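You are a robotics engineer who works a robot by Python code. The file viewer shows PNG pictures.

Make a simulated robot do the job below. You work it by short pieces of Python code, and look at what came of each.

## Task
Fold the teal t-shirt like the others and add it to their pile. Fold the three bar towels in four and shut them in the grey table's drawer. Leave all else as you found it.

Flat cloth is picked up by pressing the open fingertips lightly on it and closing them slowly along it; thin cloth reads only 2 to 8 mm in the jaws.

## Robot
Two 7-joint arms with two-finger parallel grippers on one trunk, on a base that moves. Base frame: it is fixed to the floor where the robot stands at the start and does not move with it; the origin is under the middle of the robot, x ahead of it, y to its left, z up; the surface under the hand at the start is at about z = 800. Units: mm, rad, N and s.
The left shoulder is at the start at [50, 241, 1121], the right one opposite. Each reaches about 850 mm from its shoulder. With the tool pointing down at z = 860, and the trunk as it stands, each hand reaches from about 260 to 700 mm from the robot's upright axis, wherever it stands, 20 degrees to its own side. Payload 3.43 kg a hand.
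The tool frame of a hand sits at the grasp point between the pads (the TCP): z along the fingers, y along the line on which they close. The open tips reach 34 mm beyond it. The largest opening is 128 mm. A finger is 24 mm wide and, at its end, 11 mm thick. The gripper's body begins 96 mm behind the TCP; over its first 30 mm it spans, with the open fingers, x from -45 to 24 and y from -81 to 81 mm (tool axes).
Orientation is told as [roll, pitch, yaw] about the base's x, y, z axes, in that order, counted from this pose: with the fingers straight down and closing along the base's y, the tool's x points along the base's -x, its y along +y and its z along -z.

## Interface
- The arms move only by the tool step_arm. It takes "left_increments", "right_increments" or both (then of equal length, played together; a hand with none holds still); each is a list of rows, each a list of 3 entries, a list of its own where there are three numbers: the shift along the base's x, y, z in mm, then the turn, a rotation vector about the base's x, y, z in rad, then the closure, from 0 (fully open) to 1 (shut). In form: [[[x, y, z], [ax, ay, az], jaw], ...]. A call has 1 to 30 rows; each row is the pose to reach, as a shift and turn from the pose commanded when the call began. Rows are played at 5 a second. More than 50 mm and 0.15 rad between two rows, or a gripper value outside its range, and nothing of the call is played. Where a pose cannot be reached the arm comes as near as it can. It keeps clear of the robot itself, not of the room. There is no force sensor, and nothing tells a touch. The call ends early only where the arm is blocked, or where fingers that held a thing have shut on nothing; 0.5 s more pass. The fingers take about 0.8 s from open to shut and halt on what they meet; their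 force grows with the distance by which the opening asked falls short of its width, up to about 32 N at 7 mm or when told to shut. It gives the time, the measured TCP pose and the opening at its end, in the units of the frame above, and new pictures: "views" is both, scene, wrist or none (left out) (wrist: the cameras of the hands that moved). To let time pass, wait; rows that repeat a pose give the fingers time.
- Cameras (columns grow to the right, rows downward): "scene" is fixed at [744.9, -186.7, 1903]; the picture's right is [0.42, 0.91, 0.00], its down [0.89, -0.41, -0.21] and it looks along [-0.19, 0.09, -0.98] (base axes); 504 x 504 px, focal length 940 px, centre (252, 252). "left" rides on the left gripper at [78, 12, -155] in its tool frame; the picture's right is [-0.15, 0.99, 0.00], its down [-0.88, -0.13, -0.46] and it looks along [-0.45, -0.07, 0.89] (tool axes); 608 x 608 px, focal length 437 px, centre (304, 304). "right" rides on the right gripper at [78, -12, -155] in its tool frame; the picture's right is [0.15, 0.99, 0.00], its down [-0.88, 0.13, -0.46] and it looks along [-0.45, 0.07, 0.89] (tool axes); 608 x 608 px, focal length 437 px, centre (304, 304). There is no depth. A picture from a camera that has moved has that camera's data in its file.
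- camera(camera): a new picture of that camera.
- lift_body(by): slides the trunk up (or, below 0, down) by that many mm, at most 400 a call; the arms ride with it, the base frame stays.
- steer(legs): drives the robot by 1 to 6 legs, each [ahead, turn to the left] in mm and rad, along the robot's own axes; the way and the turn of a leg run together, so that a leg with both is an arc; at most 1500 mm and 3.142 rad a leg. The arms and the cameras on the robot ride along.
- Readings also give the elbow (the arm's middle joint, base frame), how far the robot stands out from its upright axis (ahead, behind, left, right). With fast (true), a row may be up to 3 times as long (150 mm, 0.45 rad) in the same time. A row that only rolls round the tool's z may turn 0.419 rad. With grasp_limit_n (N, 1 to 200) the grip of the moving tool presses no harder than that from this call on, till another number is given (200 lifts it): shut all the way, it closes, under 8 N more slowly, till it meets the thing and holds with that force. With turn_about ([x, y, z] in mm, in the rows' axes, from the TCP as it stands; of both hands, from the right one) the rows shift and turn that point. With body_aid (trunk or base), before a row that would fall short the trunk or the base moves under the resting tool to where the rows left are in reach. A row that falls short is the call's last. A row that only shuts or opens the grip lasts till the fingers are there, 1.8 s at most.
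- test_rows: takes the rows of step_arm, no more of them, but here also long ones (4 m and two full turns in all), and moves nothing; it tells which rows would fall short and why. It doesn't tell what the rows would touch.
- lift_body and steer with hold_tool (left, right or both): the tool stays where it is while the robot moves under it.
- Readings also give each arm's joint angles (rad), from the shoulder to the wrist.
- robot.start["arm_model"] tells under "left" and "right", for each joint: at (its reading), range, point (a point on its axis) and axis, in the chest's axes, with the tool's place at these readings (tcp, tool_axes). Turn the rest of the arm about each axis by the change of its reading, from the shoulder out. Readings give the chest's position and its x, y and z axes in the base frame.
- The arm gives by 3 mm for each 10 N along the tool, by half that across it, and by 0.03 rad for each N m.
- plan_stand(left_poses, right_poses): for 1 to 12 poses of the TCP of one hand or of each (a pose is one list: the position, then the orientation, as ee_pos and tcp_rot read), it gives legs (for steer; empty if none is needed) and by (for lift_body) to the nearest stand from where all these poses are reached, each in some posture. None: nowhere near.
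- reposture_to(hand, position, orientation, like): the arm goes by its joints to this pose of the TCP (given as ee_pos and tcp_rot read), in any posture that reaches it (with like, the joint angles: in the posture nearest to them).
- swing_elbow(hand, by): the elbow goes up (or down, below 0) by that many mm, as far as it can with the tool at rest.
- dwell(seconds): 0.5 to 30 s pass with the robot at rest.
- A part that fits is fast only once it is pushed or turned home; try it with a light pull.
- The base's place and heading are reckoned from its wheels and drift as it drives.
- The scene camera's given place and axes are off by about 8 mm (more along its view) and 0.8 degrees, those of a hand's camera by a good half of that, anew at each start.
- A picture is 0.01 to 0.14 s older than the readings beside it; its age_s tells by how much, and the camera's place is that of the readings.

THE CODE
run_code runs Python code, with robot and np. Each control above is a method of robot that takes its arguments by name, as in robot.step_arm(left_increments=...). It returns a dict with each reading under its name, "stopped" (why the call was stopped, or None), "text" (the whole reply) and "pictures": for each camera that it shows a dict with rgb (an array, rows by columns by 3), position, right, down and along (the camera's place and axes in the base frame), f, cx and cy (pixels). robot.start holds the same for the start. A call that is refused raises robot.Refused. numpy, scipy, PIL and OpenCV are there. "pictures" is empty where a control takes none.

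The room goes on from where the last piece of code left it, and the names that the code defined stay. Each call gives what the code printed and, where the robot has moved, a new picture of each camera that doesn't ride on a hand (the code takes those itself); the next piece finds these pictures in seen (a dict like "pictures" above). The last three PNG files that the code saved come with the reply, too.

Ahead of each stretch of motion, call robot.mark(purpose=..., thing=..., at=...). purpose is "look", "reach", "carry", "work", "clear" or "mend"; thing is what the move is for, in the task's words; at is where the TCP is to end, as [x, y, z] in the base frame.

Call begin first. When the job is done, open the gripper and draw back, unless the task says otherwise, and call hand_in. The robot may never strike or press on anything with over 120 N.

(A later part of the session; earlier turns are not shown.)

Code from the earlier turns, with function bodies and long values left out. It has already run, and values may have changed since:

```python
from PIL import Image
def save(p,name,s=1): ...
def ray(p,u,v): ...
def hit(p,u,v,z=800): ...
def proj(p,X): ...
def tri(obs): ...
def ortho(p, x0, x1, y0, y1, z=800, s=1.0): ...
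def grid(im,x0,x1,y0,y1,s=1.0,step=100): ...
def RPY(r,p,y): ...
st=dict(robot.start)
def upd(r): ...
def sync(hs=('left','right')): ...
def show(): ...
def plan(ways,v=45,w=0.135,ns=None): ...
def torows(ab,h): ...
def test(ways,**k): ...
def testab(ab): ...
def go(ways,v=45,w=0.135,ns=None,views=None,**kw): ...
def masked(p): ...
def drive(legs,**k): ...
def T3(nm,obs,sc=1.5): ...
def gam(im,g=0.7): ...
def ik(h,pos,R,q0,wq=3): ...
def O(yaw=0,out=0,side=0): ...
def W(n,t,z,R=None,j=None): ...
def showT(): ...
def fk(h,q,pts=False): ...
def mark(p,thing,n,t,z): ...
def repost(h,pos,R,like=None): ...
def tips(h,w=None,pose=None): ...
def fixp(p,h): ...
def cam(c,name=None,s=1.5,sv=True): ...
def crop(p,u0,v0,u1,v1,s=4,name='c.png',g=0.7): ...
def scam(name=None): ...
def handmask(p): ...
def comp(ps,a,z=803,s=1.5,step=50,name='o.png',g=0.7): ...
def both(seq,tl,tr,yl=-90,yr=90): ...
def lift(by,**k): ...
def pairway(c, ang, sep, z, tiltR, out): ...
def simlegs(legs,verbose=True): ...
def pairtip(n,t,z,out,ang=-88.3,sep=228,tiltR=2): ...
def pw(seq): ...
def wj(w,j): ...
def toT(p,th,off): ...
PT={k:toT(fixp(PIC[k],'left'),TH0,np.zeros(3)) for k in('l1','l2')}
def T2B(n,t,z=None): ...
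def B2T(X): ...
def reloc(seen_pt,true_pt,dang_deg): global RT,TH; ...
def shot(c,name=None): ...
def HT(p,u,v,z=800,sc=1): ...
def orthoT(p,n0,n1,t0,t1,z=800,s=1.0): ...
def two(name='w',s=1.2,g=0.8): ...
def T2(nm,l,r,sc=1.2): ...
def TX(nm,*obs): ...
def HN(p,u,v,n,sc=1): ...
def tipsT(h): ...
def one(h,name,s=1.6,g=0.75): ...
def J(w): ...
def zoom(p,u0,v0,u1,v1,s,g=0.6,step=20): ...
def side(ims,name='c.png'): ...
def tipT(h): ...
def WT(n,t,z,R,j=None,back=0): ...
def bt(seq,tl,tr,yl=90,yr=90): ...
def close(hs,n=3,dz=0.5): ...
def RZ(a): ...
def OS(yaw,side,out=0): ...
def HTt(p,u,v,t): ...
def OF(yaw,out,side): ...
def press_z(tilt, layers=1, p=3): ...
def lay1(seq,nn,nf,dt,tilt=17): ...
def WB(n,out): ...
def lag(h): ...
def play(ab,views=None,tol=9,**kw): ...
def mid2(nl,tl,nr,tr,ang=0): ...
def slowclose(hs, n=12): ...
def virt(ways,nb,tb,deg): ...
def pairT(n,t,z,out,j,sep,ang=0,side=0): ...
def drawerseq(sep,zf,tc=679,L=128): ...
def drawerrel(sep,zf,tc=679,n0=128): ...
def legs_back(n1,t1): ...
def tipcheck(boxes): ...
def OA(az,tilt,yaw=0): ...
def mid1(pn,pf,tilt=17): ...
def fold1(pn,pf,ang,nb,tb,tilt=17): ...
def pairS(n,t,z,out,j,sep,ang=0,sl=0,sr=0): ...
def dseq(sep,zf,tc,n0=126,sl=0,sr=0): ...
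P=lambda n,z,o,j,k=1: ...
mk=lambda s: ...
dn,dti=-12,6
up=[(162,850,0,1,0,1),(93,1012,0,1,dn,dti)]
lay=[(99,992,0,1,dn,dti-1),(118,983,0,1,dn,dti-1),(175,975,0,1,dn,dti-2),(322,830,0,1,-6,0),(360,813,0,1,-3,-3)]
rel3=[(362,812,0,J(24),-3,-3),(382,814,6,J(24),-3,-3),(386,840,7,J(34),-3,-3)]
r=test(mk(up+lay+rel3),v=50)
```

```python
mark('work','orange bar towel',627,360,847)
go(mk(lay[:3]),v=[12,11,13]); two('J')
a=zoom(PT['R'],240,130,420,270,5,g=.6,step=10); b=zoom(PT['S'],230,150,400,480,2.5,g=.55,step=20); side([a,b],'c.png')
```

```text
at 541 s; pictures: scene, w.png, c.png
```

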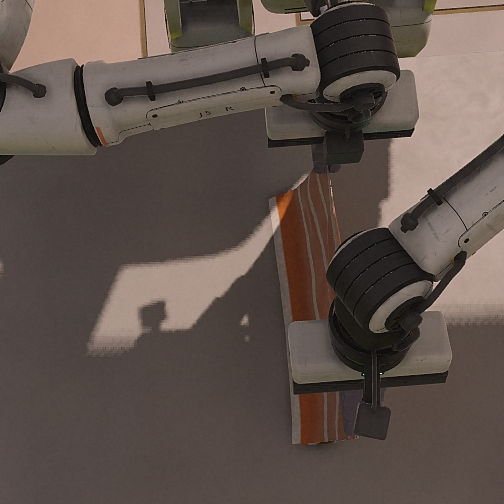

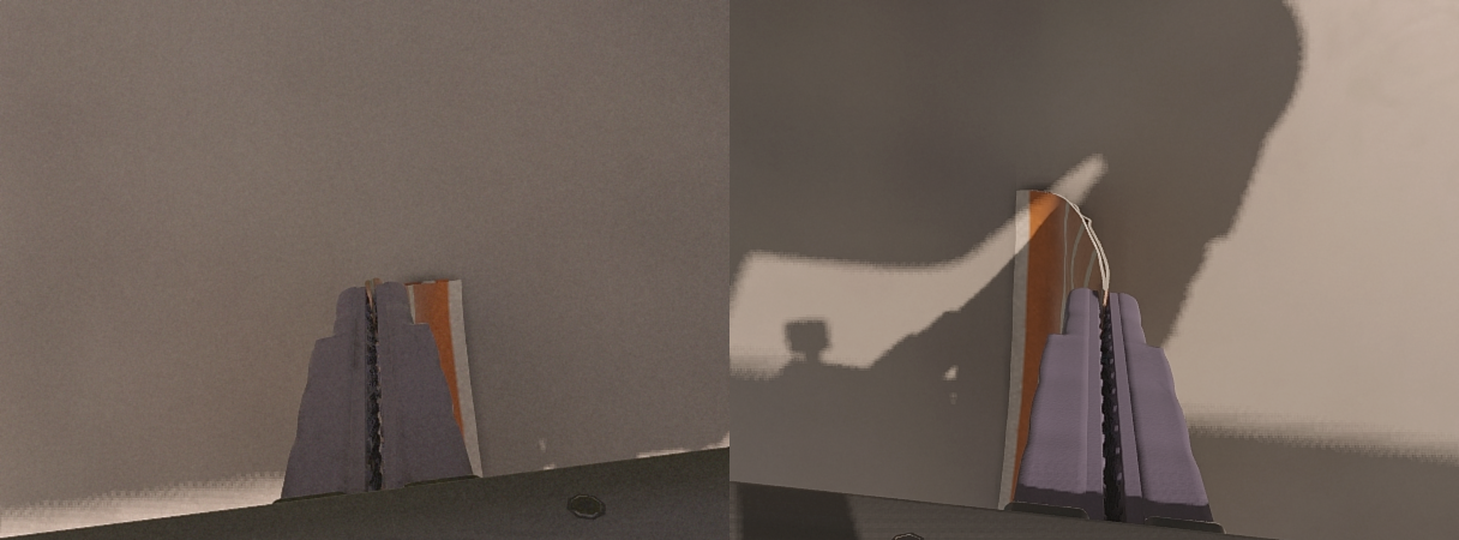

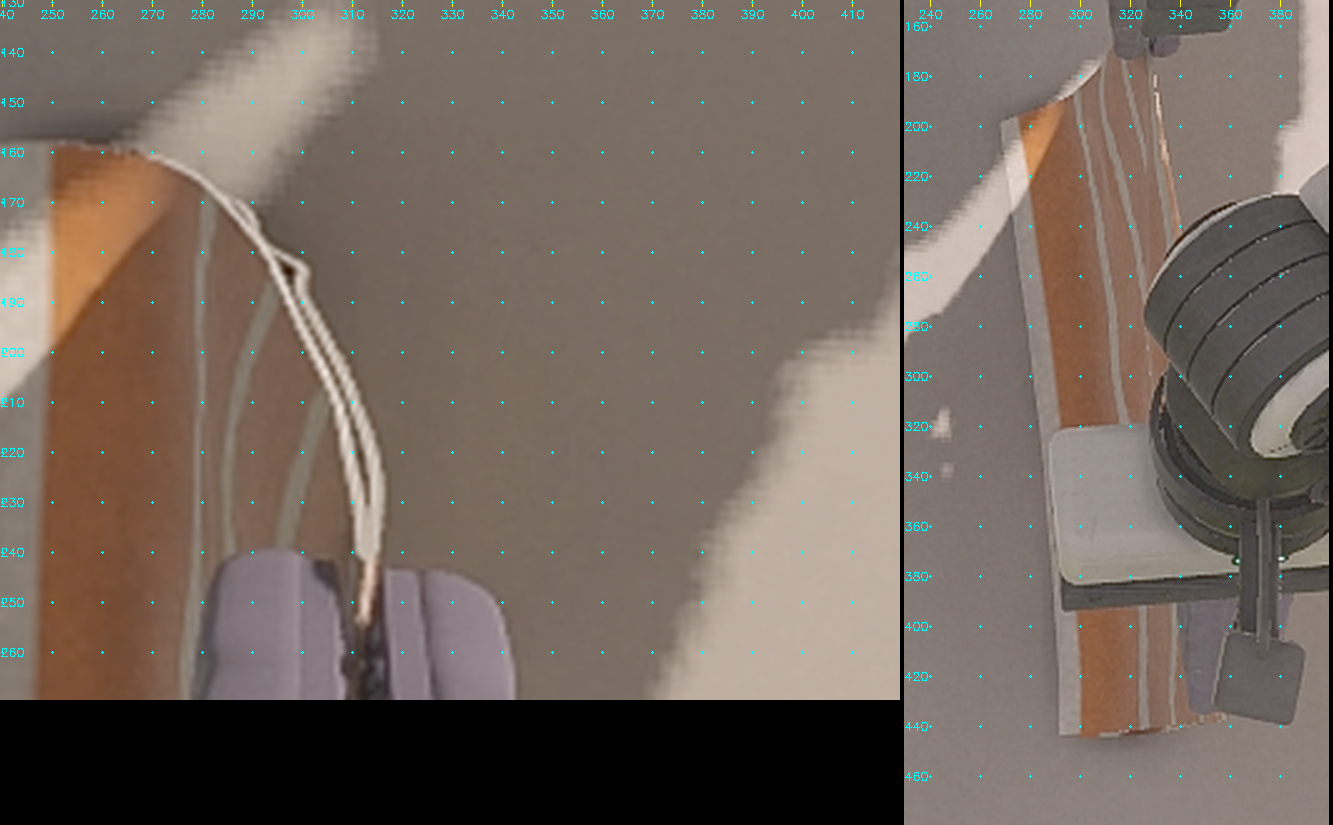

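```python
go(mk(lay[3:]),v=[22,12]); print(st['stopped'],st['left_grip_width'],st['right_grip_width'])
wy=mk(rel3)
wy['left']+=[WT(700,410,900,OF(-135,5,0),J(48)),WT(627,385,890,OF(-90,0,0),J(50))]
wy['right']+=[WT(545,230,900,OF(45,0,0),J(48)),WT(627,150,890,OF(90,0,0),J(54))]
r=test(wy,v=[10,9,14,40,40],ns=[2,0,0,0,0])
if 'every row' in r['text']:
    mark('reach','orange bar towel',627,385,924)
    go(wy,v=[10,9,14,40,40],ns=[2,0,0,0,0])
    showT(); two('J'); comp([PT['S']],(440,840,60,420),z=803,s=2,g=.6)
```

```text
None 2.3 2.3
19 rows: every row is in reach
left [627.7 385.  924.1] err [ 0.7 -0.2  0.1] roterr 0.3 w 49.4 q [ 1.84  0.54 -2.17  1.59  1.82 -1.13 -0.67] elb [ 443.  586. 1285.]
right [627.1 149.3 923.5] err [-0.2 -0.7 -0.5] roterr 0.3 w 54.4 q [ 1.48  0.32 -1.64  1.46  1.5  -1.47 -0.4 ] elb [ 495. -117. 1193.]
t 549.3 base [142. 192.] 1.8 chest z 1222.3 stopped None
at 549 s; pictures: scene, w.png, o.png
```

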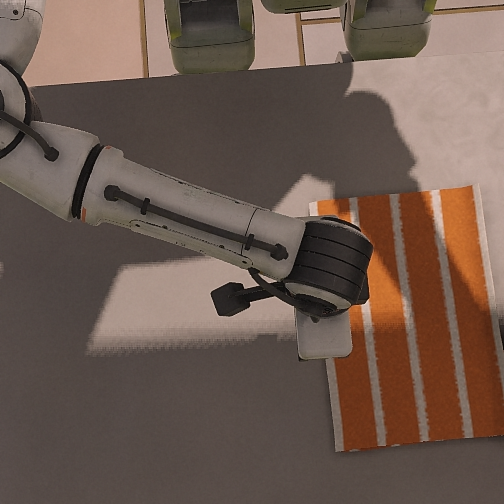

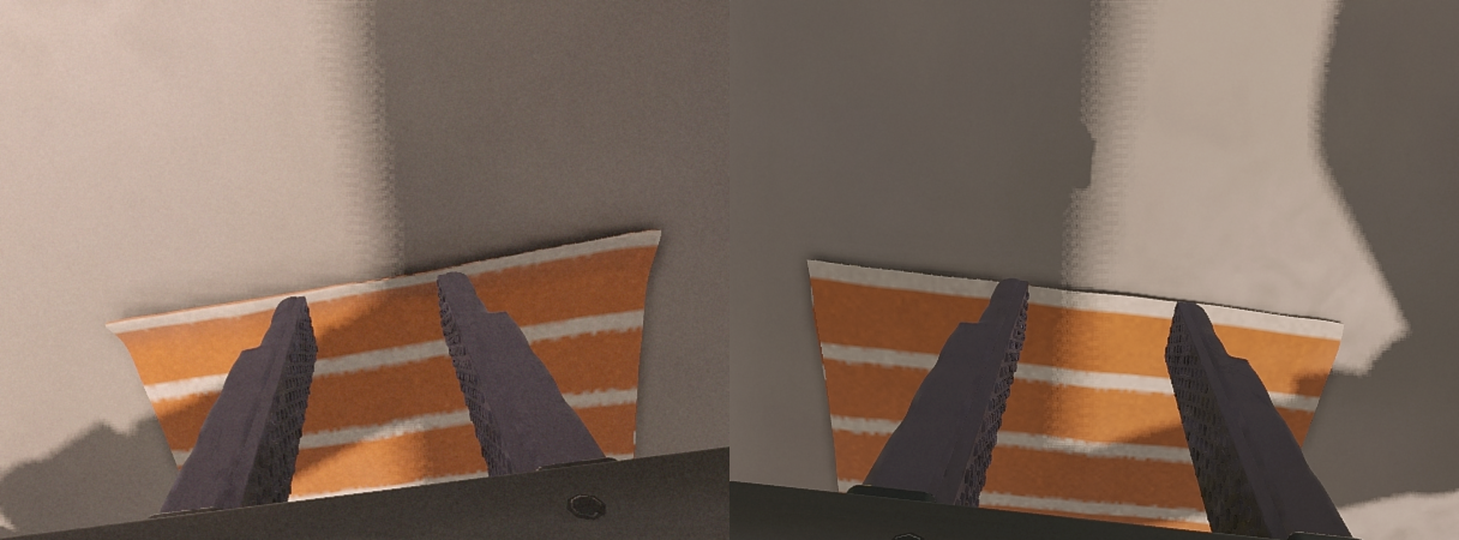

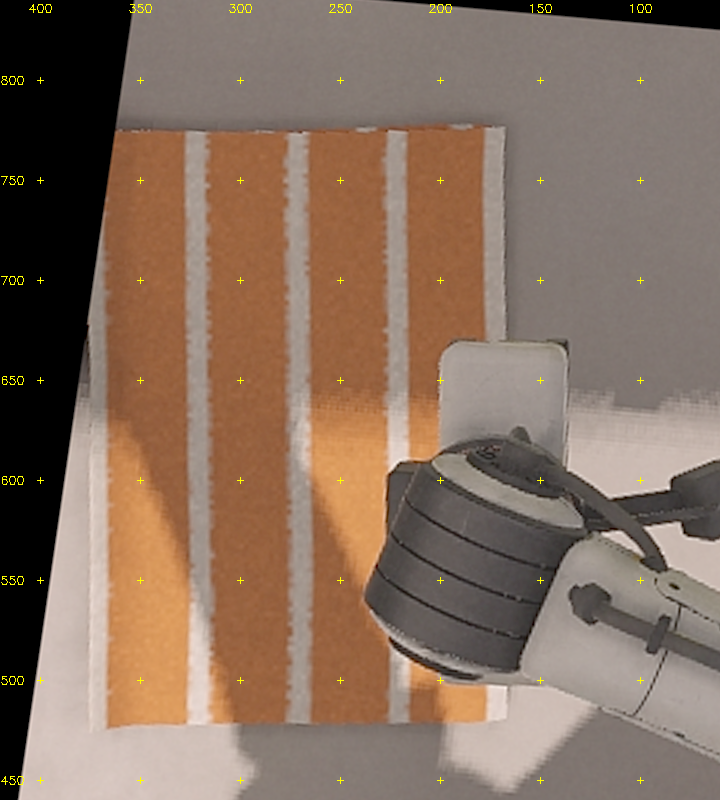

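```python
L,R=PT['L'],PT['R']
a,b=HT(L,106,323,808,1.2),HT(L,661,231,808,1.2); c,d=HT(R,807-729.6,260,803,1.2),HT(R,1343-729.6,322,803,1.2); print(a,b,c,d)
nl=(a[0]+b[0])/2; nr=(c[0]+d[0])/2; tl_=(a[1]+b[1])/2-17; tr_=(c[1]+d[1])/2+23; print(nl,tl_,nr,tr_)
assert abs(nl-626)<6 and abs(nr-627)<6 and abs(tl_-358)<8 and abs(tr_-190)<8
Rl,Rr=O(-90),O(90)
wy={'left':[WT(nl,tl_+4,845,Rl,J(50)),WT(nl,tl_,818,Rl),WT(nl,tl_,799.6,Rl)],'right':[WT(nr,tr_-6,845,Rr,J(54)),WT(nr,tr_,818,Rr),WT(nr,tr_,798.3,Rr)]}
r=test(wy,v=[30,20,10])
if 'every row' in r['text']:
    mark('reach','orange bar towel',nl,tl_,834)
    go(wy,v=[30,20,10]); print(lag('left'),lag('right'))
    slowclose(['left','right'],11); showT(); two('J')
```

```text
[474.2 369.  808. ] [776.3 377.7 808. ] [779.7 172.3 803. ] [483.1 165.3 803. ]
625.25 356.35 631.4000000000001 191.8
6 rows: every row is in reach
2.8379380051520746 4.346029590839515
left [625.9 355.5 836.4] err [ 0.4 -1.   2.8] roterr 0.4 w 4.4 q [ 1.62  0.44 -2.14  1.48  1.68 -1.02 -0.6 ] elb [ 464.  558. 1226.]
right [631.7 192.1 836.7] err [0.4 0.2 4.4] roterr 0.4 w 5.5 q [ 1.34  0.15 -1.72  1.23  1.41 -1.32 -0.43] elb [ 495.  -65. 1149.]
t 561.8 base [142. 192.] 1.8 chest z 1222.7 stopped None
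at 562 s; pictures: scene, w.png
```

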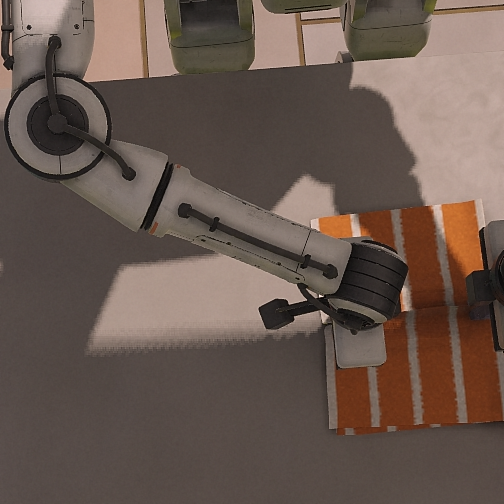

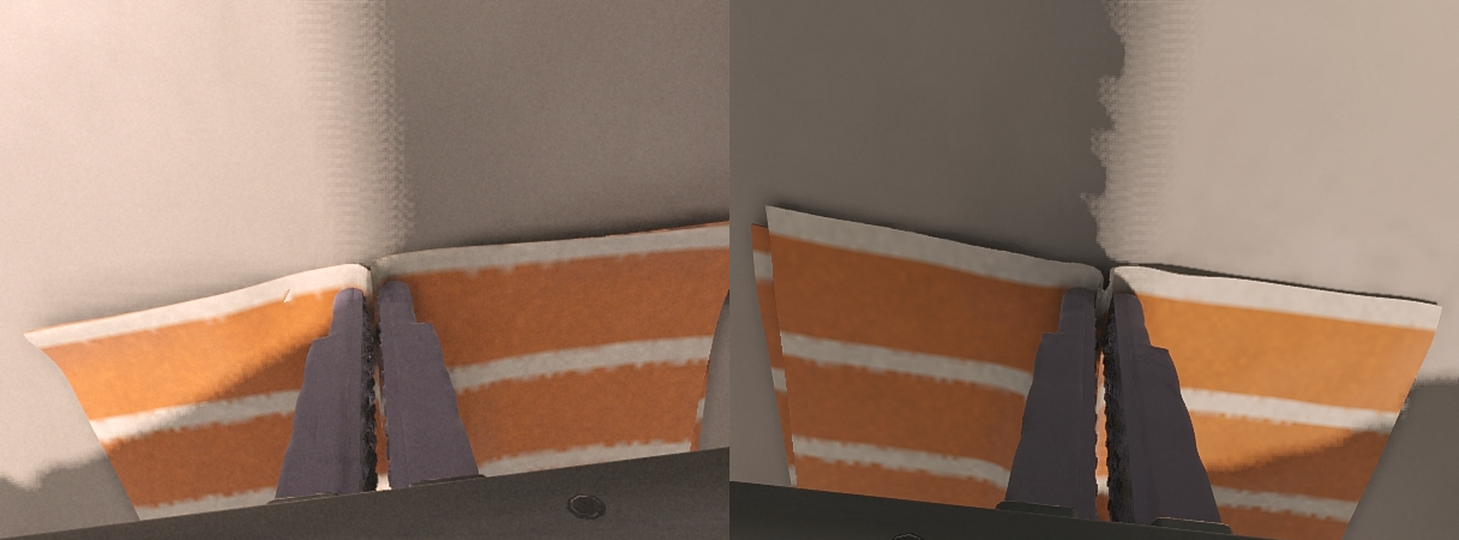

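```python
sep=166
mark('work','orange bar towel',611,268,1009)
go(pw([pairT(628.5,274,850,0,1,sep,1.5),pairT(611,268,975,0,1,sep)]),v=[14,30]); showT(); two('J')
for lg in ([[-165,np.radians(68.5)],[135,0]],[[-170,np.radians(68.5)],[140,0]]): simlegs(lg)
```

```text
left [ 611.6  350.6 1009.1] err [ 0.4 -0.6  0.1] roterr 0.1 w 4.4 q [ 1.95  0.54 -2.01  1.67  1.88 -1.31 -0.58] elb [ 435.  584. 1316.]
right [ 611.7  185.  1009.4] err [ 0.6 -0.2  0.4] roterr 0.1 w 5.0 q [ 1.61  0.24 -1.55  1.47  1.61 -1.6  -0.31] elb [ 500.  -95. 1235.]
t 564.1 base [142. 192.] 1.8 chest z 1222.1 stopped None
16 100 70.3
62 227 70.3
max hip n 274.0
12 98 70.3
59 229 70.3
max hip n 271.0
at 564 s; pictures: scene, w.png
```

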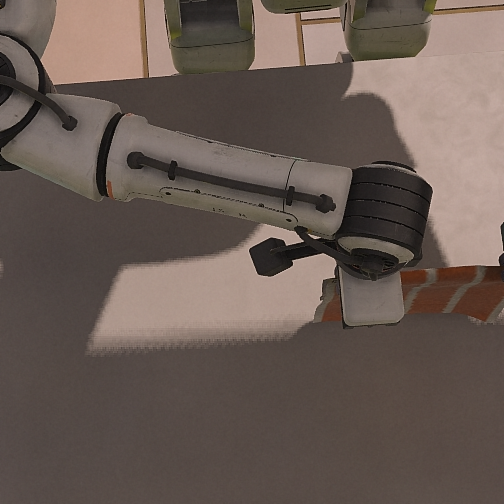

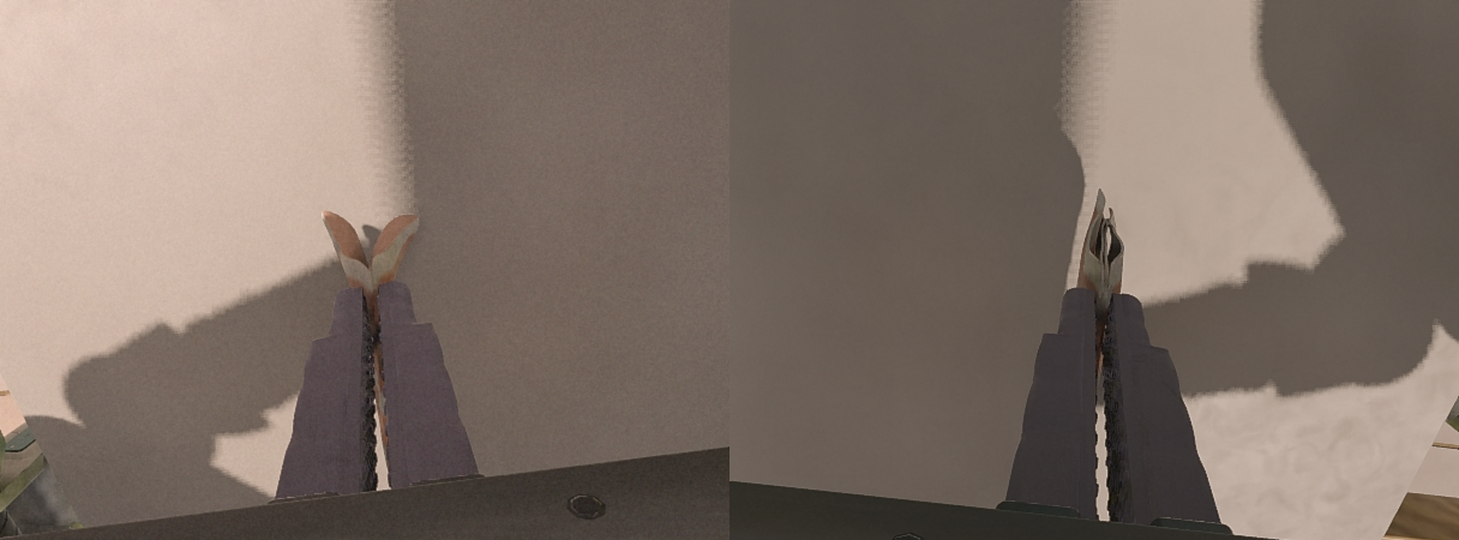

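```python
mark('carry','orange bar towel',165,690,1009)
r=drive([[-170,float(np.radians(68.5))],[140,0]]); showT(); two('J')
```

```text
left [  87.4  729.8 1008.7] err [0. 0. 0.] roterr 0.0 w 4.2 q [ 1.94  0.53 -2.01  1.66  1.88 -1.32 -0.58] elb [-195.  655. 1315.]
right [ 240.6  666.6 1008.7] err [0. 0. 0.] roterr 0.0 w 4.8 q [ 1.61  0.24 -1.55  1.47  1.61 -1.6  -0.31] elb [ 456.  458. 1234.]
t 569.1 base [ 54. 229.] 69.2 chest z 1222.1 stopped None
at 570 s; pictures: scene, w.png
```

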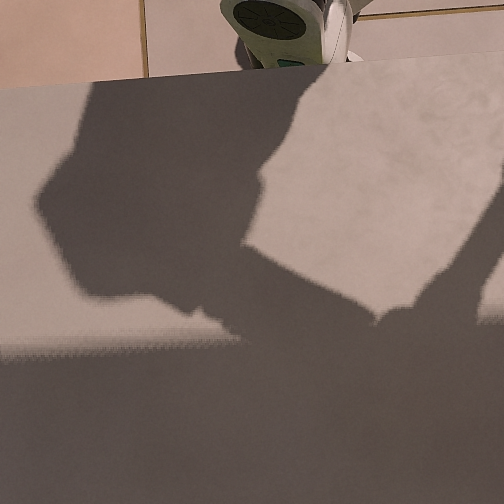

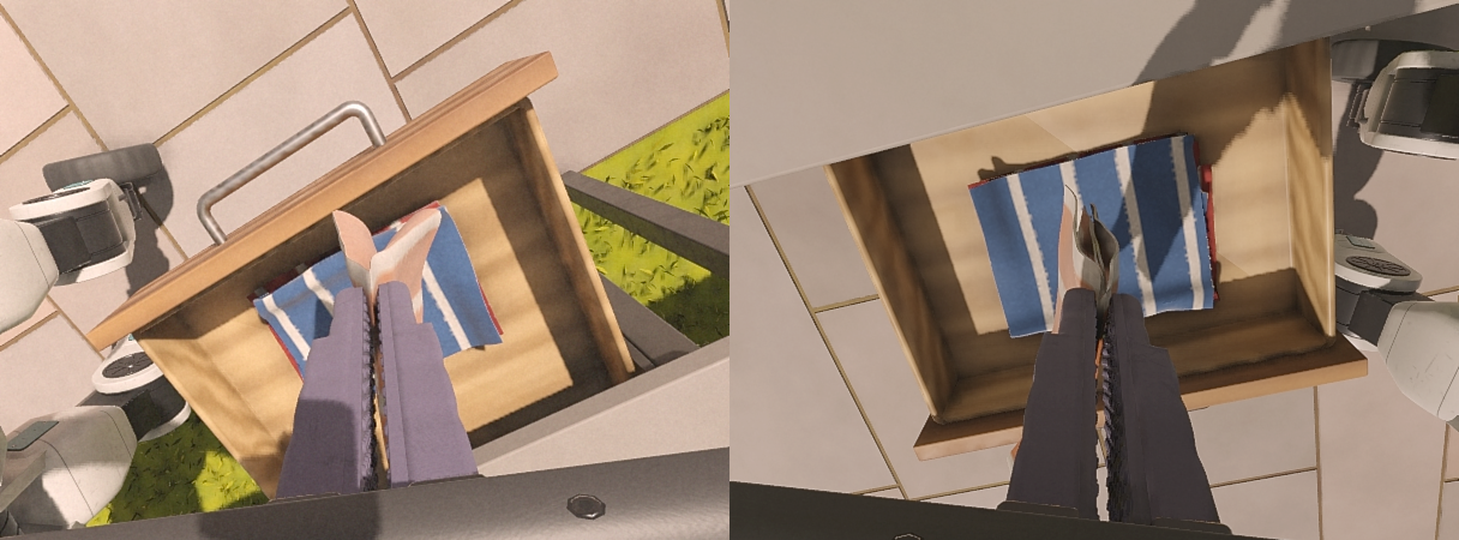

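```python
L,R=PT['L'],PT['R']; ox=729.6
print('table edge R',[HT(R,u-ox,v,800,1.2) for u,v in[(735,186),(1000,119),(1330,36),(1450,6)]])
print('table edge L',[HT(L,u,v,800,1.2) for u,v in[(500,463),(725,358)]])
T2('panel left',(557,75),(914,448))
print('rim R',[HT(R,u-ox,v,750,1.2) for u,v in[(826,165),(936,418),(1333,38),(1335,335)]])
print('rim L',[HT(L,u,v,750,1.2) for u,v in[(530,100),(637,373),(135,335)]])
T2('blue far-left',(502,342),(968,186)); T2('blue near-left',(443,206),(1011,338)); T2('blue near-right',(253,301),(1213,307))
print('handle',HT(L,355,104,706,1.2),HT(L,202,207,706,1.2))
```

```text
table edge R [array([322.1, 891.5, 800. ]), array([317.8, 708. , 800. ]), array([312.7, 504.5, 800. ]), array([310.9, 436.5, 800. ])]
table edge L [array([322.1, 718.6, 800. ]), array([317.7, 910.9, 800. ])]
panel left [ 74. 880. 766.] [array([ 0.5, -0.1]), array([0.4, 0. ])]
rim R [array([319.8, 851.5, 750. ]), array([ 91.2, 856.3, 750. ]), array([310.5, 483. , 750. ]), array([ 86.9, 490.6, 750. ])]
rim L [array([ 80.8, 862.1, 750. ]), array([333.8, 859.1, 750. ]), array([ 75.9, 497.1, 750. ])]
blue far-left [275. 768. 694.] [array([ 0.7, -0. ]), array([0.9, 0.1])]
blue near-left [129. 778. 691.] [array([ 0.9, -0.1]), array([0.8, 0.1])]
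blue near-right [114. 581. 694.] [array([-0.2,  0. ]), array([-0.1, -0. ])]
handle [ 19.9 753.  706. ] [ 20.7 599.6 706. ]
at 570 s; pictures: none, as the robot has not moved
```

```python
reloc((319,676),(303,679),-0.7); showT()
tc=681; zf=690
sq,_,rl_=dseq(sep,zf,tc,126,0,3)
P=lambda n,z,o,j,k=1: pairS(n,tc,z,o,j,sep,0,0,3*k)
sq[2]=P(266,zf+144,0,1,.3)
dr=[P(264,zf+128,3,1,.4),P(228,zf+112,7,1,.6),P(156,zf+36,11,1),P(127,zf+16,14,1)]
rl_[0]=P(127,zf+15,9,J(24)); rl_[1]=P(112,zf+18,2,J(24))
r=test(pw(sq+dr+rl_),v=60)
if 'every row' in r['text']:
    mark('carry','orange bar towel',266,tc,zf+178)
    go(pw(sq),v=[35,30,22],w=0.11); showT(); two('J')
```

```text
left [  70.7  730.  1008.7] err [0. 0. 0.] roterr 0.0 w 4.2 q [ 1.94  0.53 -2.01  1.66  1.88 -1.32 -0.58] elb [-211.  652. 1315.]
right [ 224.7  668.7 1008.7] err [0. 0. 0.] roterr 0.0 w 4.8 q [ 1.61  0.24 -1.55  1.47  1.61 -1.6  -0.31] elb [ 443.  462. 1234.]
t 569.1 base [ 44. 229.] 69.9 chest z 1222.1 stopped None
26 rows: every row is in reach
left [265.6 763.4 868.4] err [-0.6 -0.4  0.4] roterr 0.4 w 4.2 q [ 1.43 -0.24 -1.87  0.48  1.74 -1.32 -2.08] elb [  20.  603. 1174.]
right [265.6 597.9 867.9] err [-0.2  0.5 -0.1] roterr 0.2 w 4.8 q [ 1.37  0.47 -1.71  1.77  1.34 -1.38  0.99] elb [ 498.  415. 1164.]
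t 575.5 base [ 44. 229.] 69.9 chest z 1222.7 stopped None
at 576 s; pictures: scene, w.png
```

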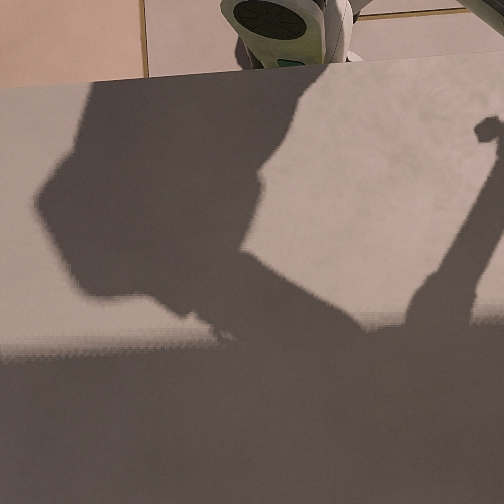

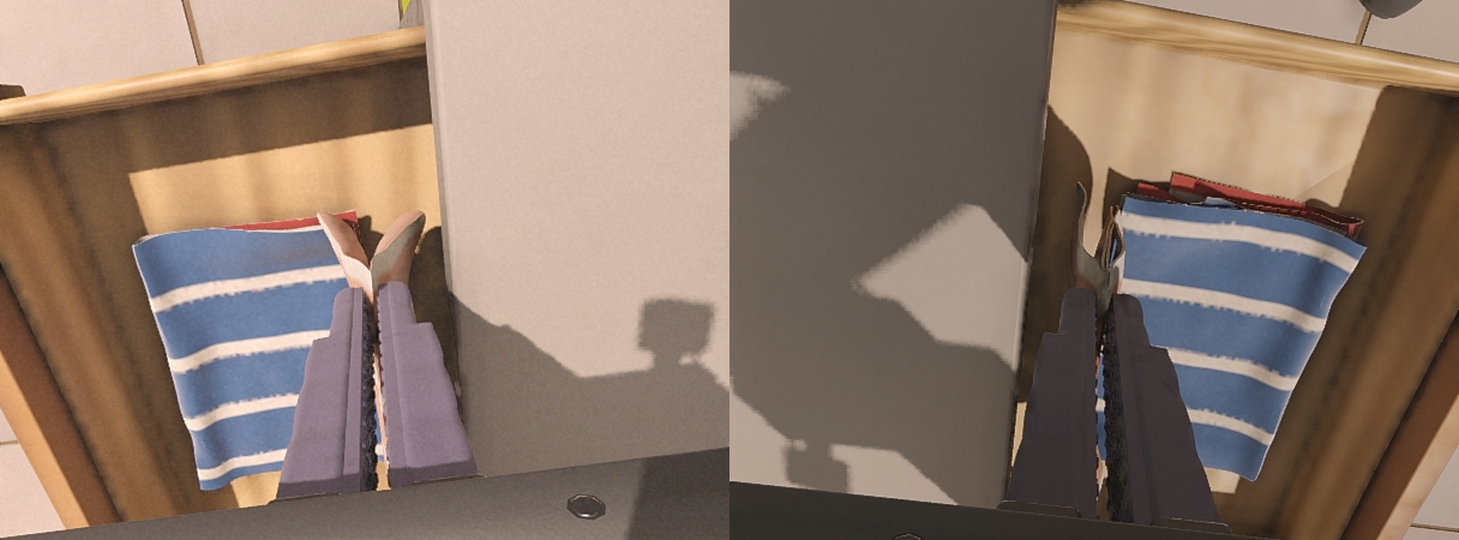

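```python
dr=[P(263,zf+126,3,1,.4),P(219,zf+111,7,1,.6),P(154,zf+35,11,1),P(127,zf+16,14,1)]
mark('carry','orange bar towel',119,tc,zf+49)
go(pw(dr),v=[12,13,18,12]); showT(); print(lag('left'),lag('right')); two('J')
```

```text
left [119.  763.9 739.1] err [ 0.2 -0.2  0.1] roterr 0.1 w 4.2 q [ 1.29  0.39 -1.99  1.18  1.64 -0.76 -2.01] elb [-166.  657. 1134.]
right [118.7 596.4 739.1] err [-0.   0.2  0.2] roterr 0.4 w 4.8 q [ 1.13 -0.16 -1.93  1.26  1.07 -1.41  1.26] elb [ 315.  472. 1085.]
t 579.4 base [ 44. 230.] 69.9 chest z 1221.8 stopped None
0.27616027897165624 0.23452879361507015
at 580 s; pictures: scene, w.png
```

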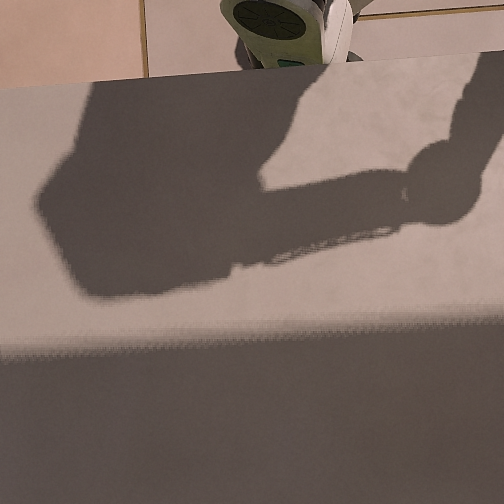

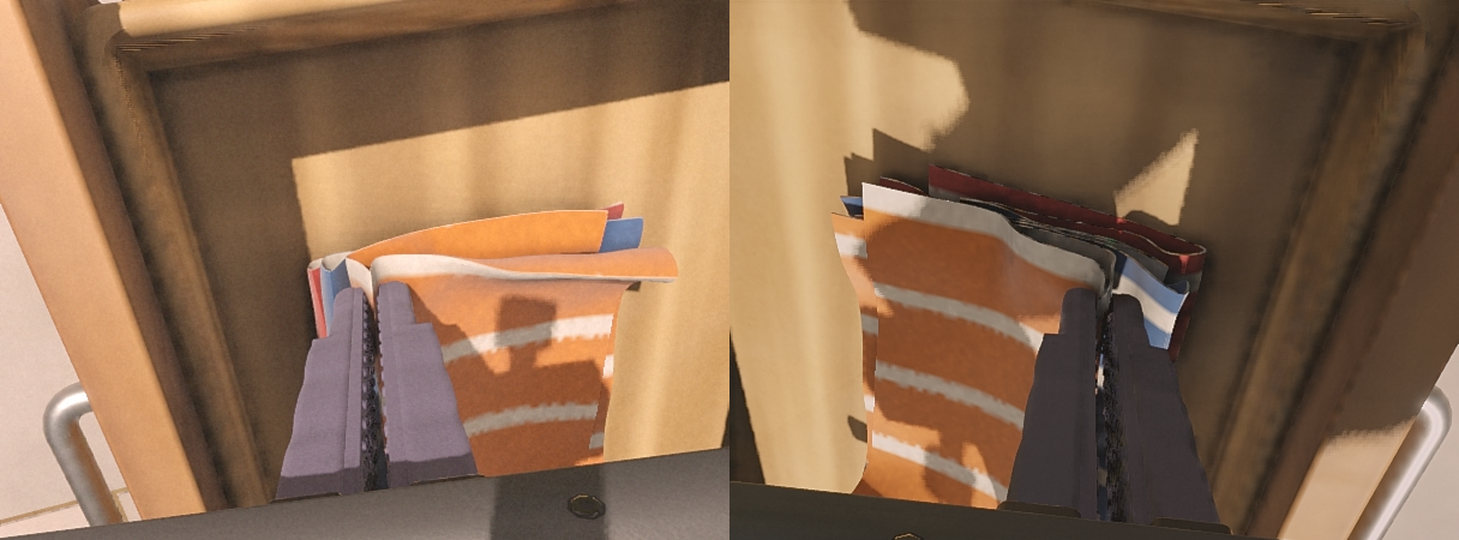

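```python
mark('clear','orange bar towel',170,tc,934)
rl_[4]=pairS(165,tc-5,900,0,J(80),sep+40,12)
go(pw(rl_),v=[10,8,14,35,40],ns=[2,0,0,0,0]); showT(); two('J')
a=comp([PT['L']],(40,340,480,880),z=702,s=2,name=None); b=comp([PT['R']],(40,340,480,880),z=702,s=2,name=None); side([a,b],'c.png')
```

```text
left [143.5 776.7 934.4] err [-0.1  0.   0.4] roterr 0.2 w 80.2 q [ 1.69  0.27 -1.95  1.23  1.8  -1.29 -1.68] elb [-124.  667. 1250.]
right [186.2 575.8 934.7] err [-0.   0.6  0.7] roterr 0.3 w 79.8 q [ 1.46  0.3  -1.62  1.86  1.45 -1.52  0.99] elb [ 459.  450. 1188.]
t 582.5 base [ 44. 230.] 69.9 chest z 1222.4 stopped None
at 583 s; pictures: scene, w.png, c.png
```

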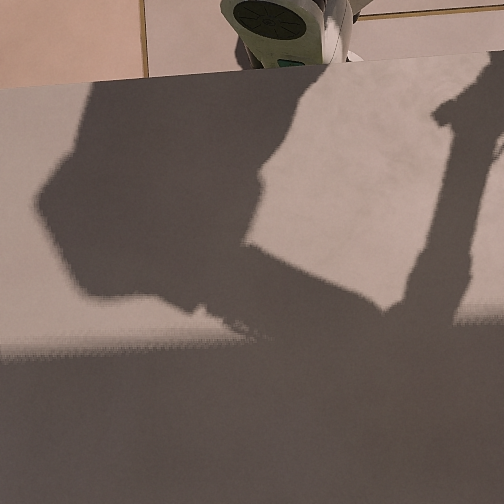

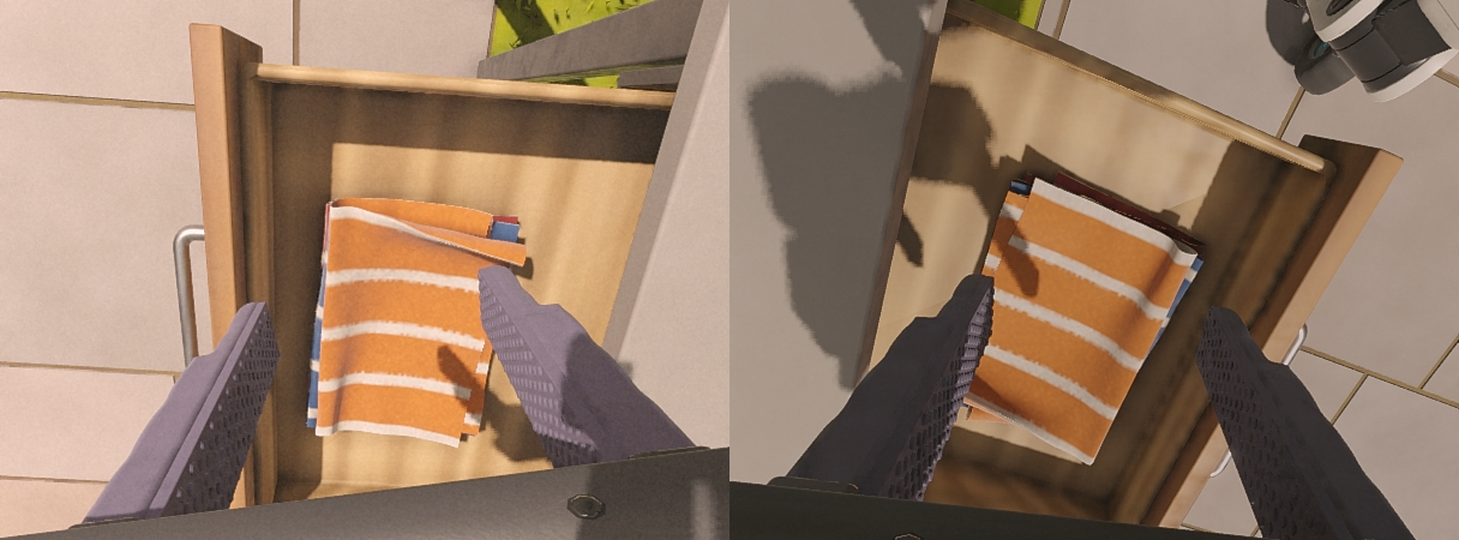

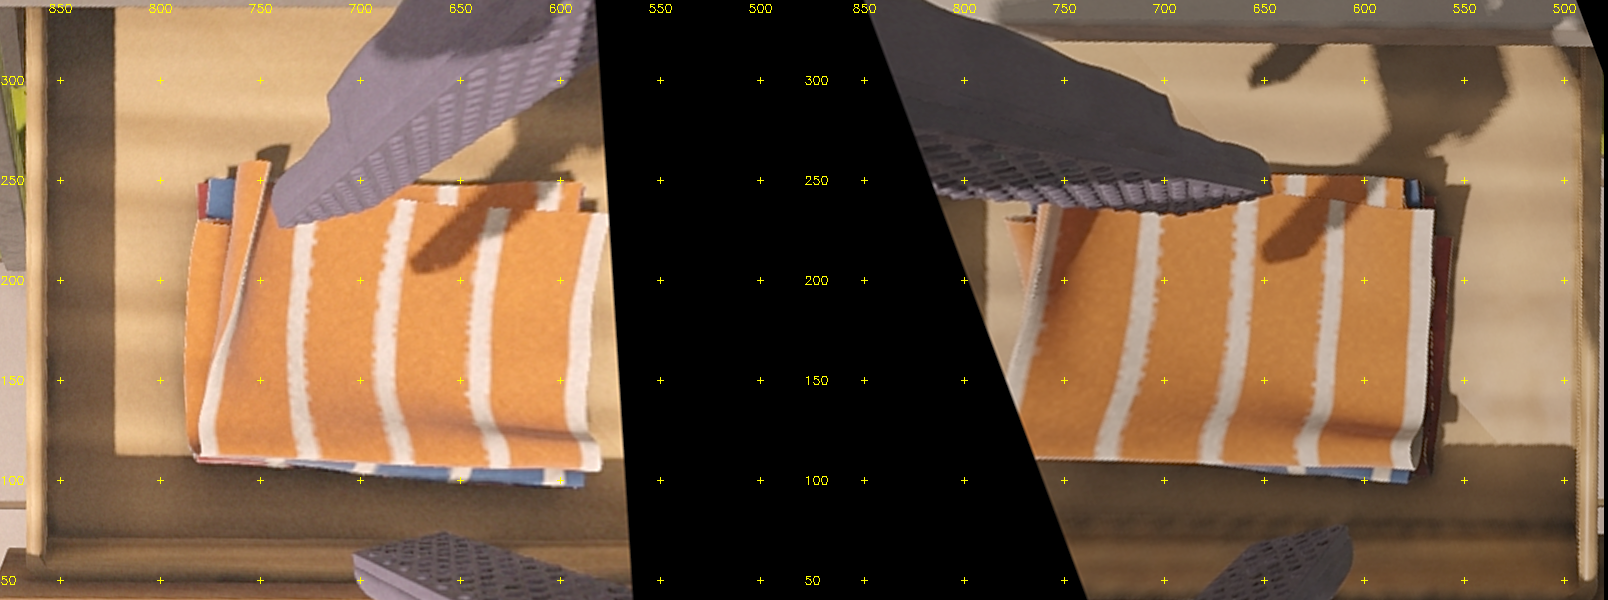

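```python
a=zoom(PT['L'],255,150,455,270,5,g=.7,step=10); b=zoom(PT['R'],180,300,320,400,6,g=.6,step=10); side([a,b],'c.png')
T2('top near-left',(329,206),(1088,462)); T2('top far-right',(458,446),(1035,178)); T2('top near-right',(316,435),(1196,251)); T2('bottom far-right',(478,432),(1007,190))
```

```text
top near-left [114. 781. 707.] [array([ 2.6, -0.4]), array([1.9, 0.4])]
top far-right [236. 568. 691.] [array([-0.3,  0. ]), array([-0.4, -0. ])]
top near-right [105. 575. 695.] [array([0., 0.]), array([-0.,  0.])]
bottom far-right [253. 583. 689.] [array([-0.2,  0. ]), array([-0.3,  0. ])]
at 583 s; pictures: c.png
```

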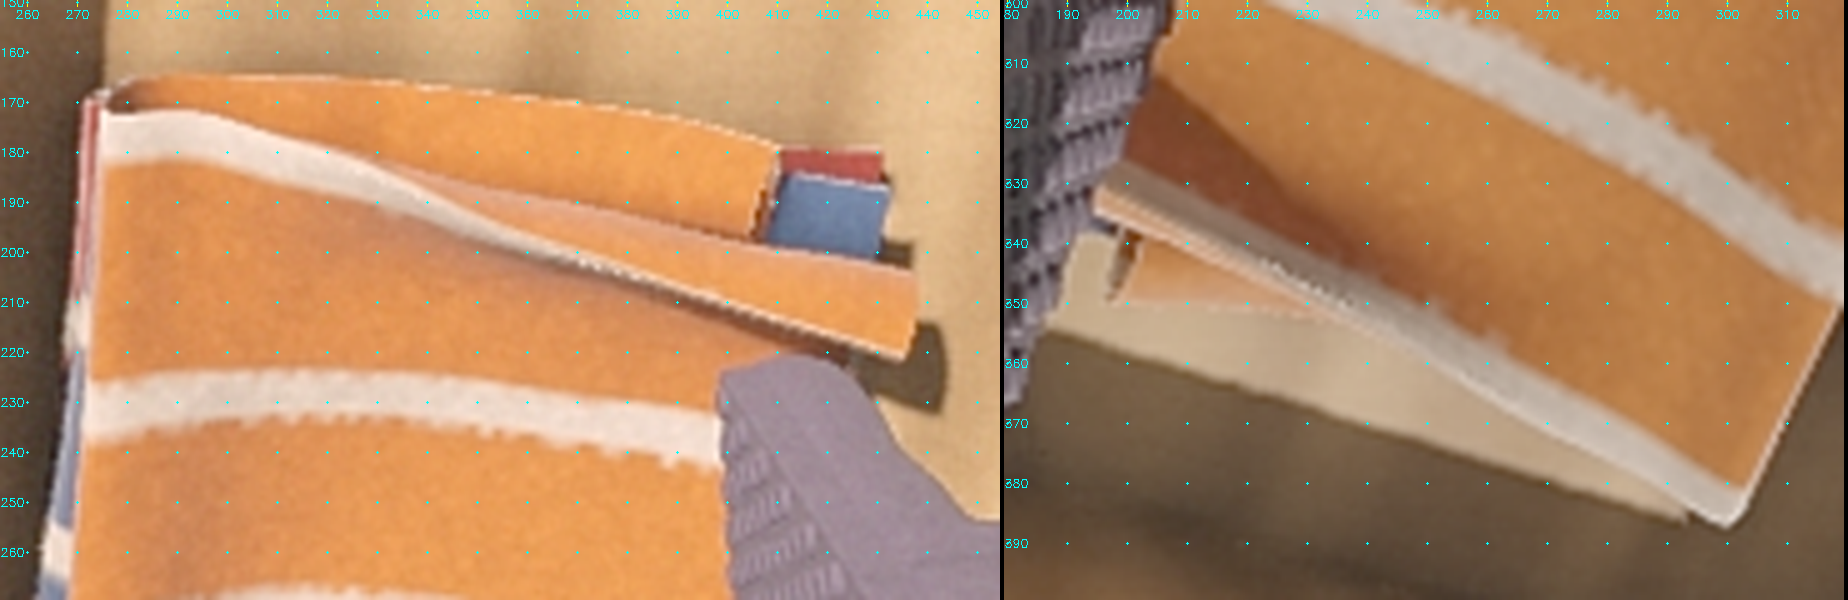

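```python
TX('dash',('L',371,203),('R',229,345))
TX('bottom far-left',('L',410,179),('R',197,350))
L,R=PT['L'],PT['R']
# points on the curl's edge: match along the epipolar line
def edge_match(u,v,poly):
    best=None
    for s in np.linspace(0,1,101):
        for i in range(len(poly)-1):
            q=np.array(poly[i])*(1-s)+np.array(poly[i+1])*s; X,e=tri([(L,u,v),(R,q[0],q[1])]); c=np.abs(e).sum()
            if best is None or c<best[0]: best=(c,X.round(),q.round())
    return best
poly=[(185,327),(196,332),(229,345),(262,367),(300,387)]
for u,v in[(435,221),(400,211),(350,196),(320,177),(290,172)]: print((u,v),edge_match(u,v,poly))
poly2=[(197,350),(235,353),(290,383)]
print('bottom',edge_match(390,173,poly2),edge_match(370,170,poly2))
print('stripe',edge_match(340,228,[(200,305),(262,343)]) if 0 else '')
TX('stripe2 near',('L',272,231),('R',320,344))
```

```text
dash [200. 759. 706.] [array([ 1.9, -0.2]), array([1.5, 0.1])]
bottom far-left [231. 781. 700.] [array([ 0.5, -0. ]), array([0.3, 0. ])]
(435, 221) (np.float64(7.699999999999999), array([251., 749., 716.]), array([185., 327.]))
(400, 211) (np.float64(0.1), array([224., 755., 710.]), array([208., 337.]))
(350, 196) (np.float64(0.0), array([178., 765., 710.]), array([248., 358.]))
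(320, 177) (np.float64(0.0), array([151., 778., 703.]), array([269., 371.]))
(290, 172) (np.float64(0.1), array([125., 781., 707.]), array([291., 382.]))
bottom (np.float64(0.1), array([214., 783., 691.]), array([214., 351.])) (np.float64(0.2), array([197., 783., 684.]), array([230., 353.]))
stripe 
stripe2 near [112. 727. 703.] [array([ 0.9, -0.1]), array([0.7, 0.1])]
at 583 s; pictures: none, as the robot has not moved
```

```python
L,R=PT['L'],PT['R']
print(edge_match(370,229,[(228,296),(260,318),(290,330)]), )
Rs=OF(90,8,16); Rh=OF(-90,15,0)
app={'left':[WT(40,730,875,OF(-90,8,0),J(45)),WT(-8,682,790,Rh,J(32))],'right':[WT(195,640,840,OF(94,4,9),J(10)),WT(212,715,730,Rs,1)]}
stroke={'right':[WT(215,722,699,Rs,1),WT(222,776,696,Rs,1),WT(222,775,686,Rs,1),WT(222,778,735,Rs,1)]}
r=test({'left':app['left']+[app['left'][-1]]*4,'right':app['right']+stroke['right']},v=40)
```

```text
(np.float64(0.0), array([205., 726., 675.]), array([239., 303.]))
14 rows: every row is in reach
at 583 s; pictures: scene
```

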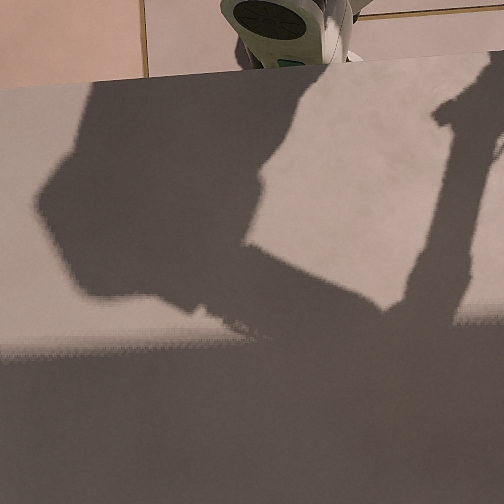

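```python
mark('work','orange bar towel',217,765,718)
wy={'left':app['left']+[app['left'][-1]]*3,'right':app['right']+[WT(215,722,694,Rs,1),WT(222,776,691,Rs,1),WT(222,774,684,Rs,1)]}
go(wy,v=[35,32,14,11,7]); showT(); print(lag('right')); two('J')
```

```text
left [-16.4 682.  823.1] err [ 0.4 -0.1  0.3] roterr 0.5 w 31.3 q [ 1.55  0.96 -2.14  1.95  1.39 -0.78 -1.77] elb [-328.  625. 1207.]
right [217.  765.1 716.9] err [-0.1  0.4  0.5] roterr 0.2 w 0.0 q [ 1.09 -0.15 -1.8   0.68  1.03 -0.99  0.77] elb [ 316.  468. 1077.]
t 586.8 base [ 44. 230.] 69.9 chest z 1221.9 stopped None
0.7062279636630957
at 587 s; pictures: scene, w.png
```

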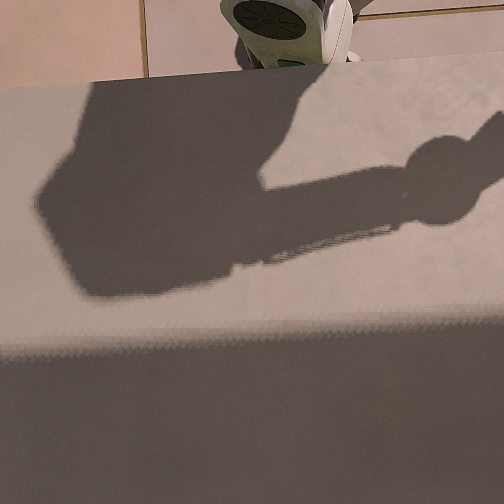

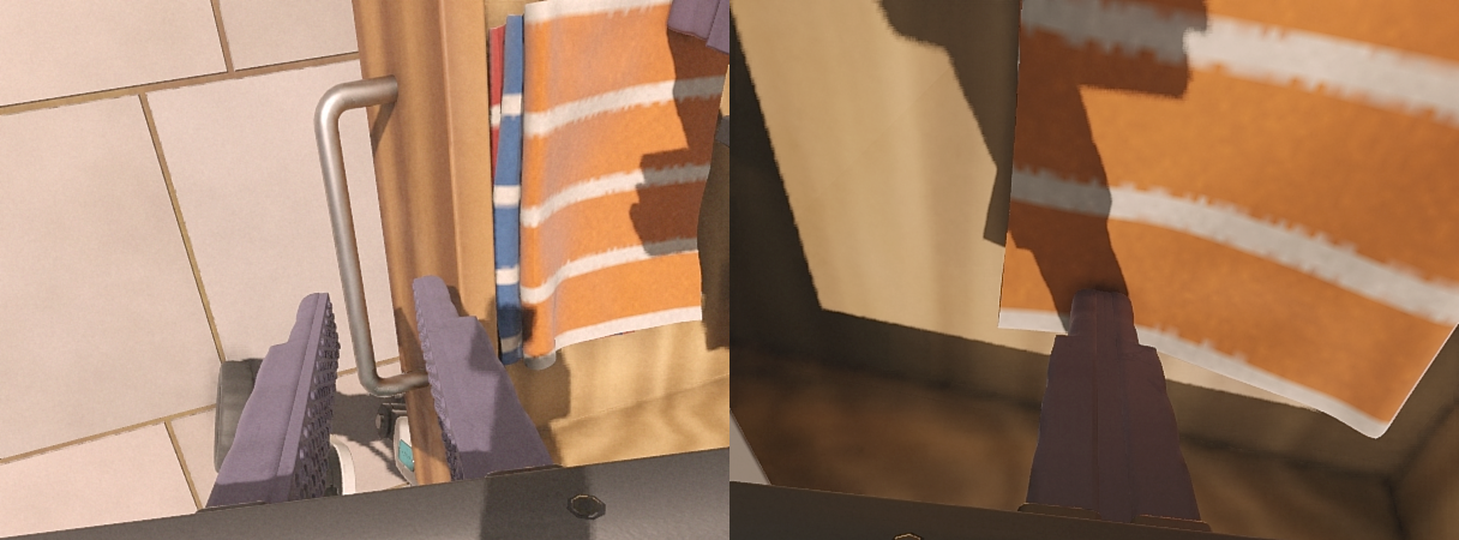

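```python
mark('clear','orange bar towel',225,600,954)
go({'right':[WT(221,775,725,Rs,1),WT(215,720,830,OF(92,5,12),J(50)),WT(230,600,920,OF(100,0,8),J(110))]},v=[14,35,40]); showT(); two('J')
a=zoom(PT['R'],150,120,450,420,3,g=.7); Image.fromarray(a).save('c.png')
L=PT['L']; print([HT(L,u,v,706,1.2) for u,v in[(328,130),(345,250),(366,365)]])
```

```text
left [-16.5 682.2 823. ] err [0.3 0.1 0.2] roterr 0.5 w 31.3 q [ 1.55  0.96 -2.14  1.95  1.39 -0.78 -1.77] elb [-329.  624. 1207.]
right [230.1 595.2 954. ] err [ 0.1 -0.1  0.3] roterr 0.4 w 110.0 q [ 1.51  0.46 -1.62  1.96  1.36 -1.46  0.99] elb [ 497.  423. 1203.]
t 589.5 base [ 44. 230.] 69.9 chest z 1221.2 stopped None
[array([  2.2, 745.4, 706. ]), array([4.000e-01, 6.872e+02, 7.060e+02]), array([  1. , 617.8, 706. ])]
at 590 s; pictures: scene, w.png, c.png
```

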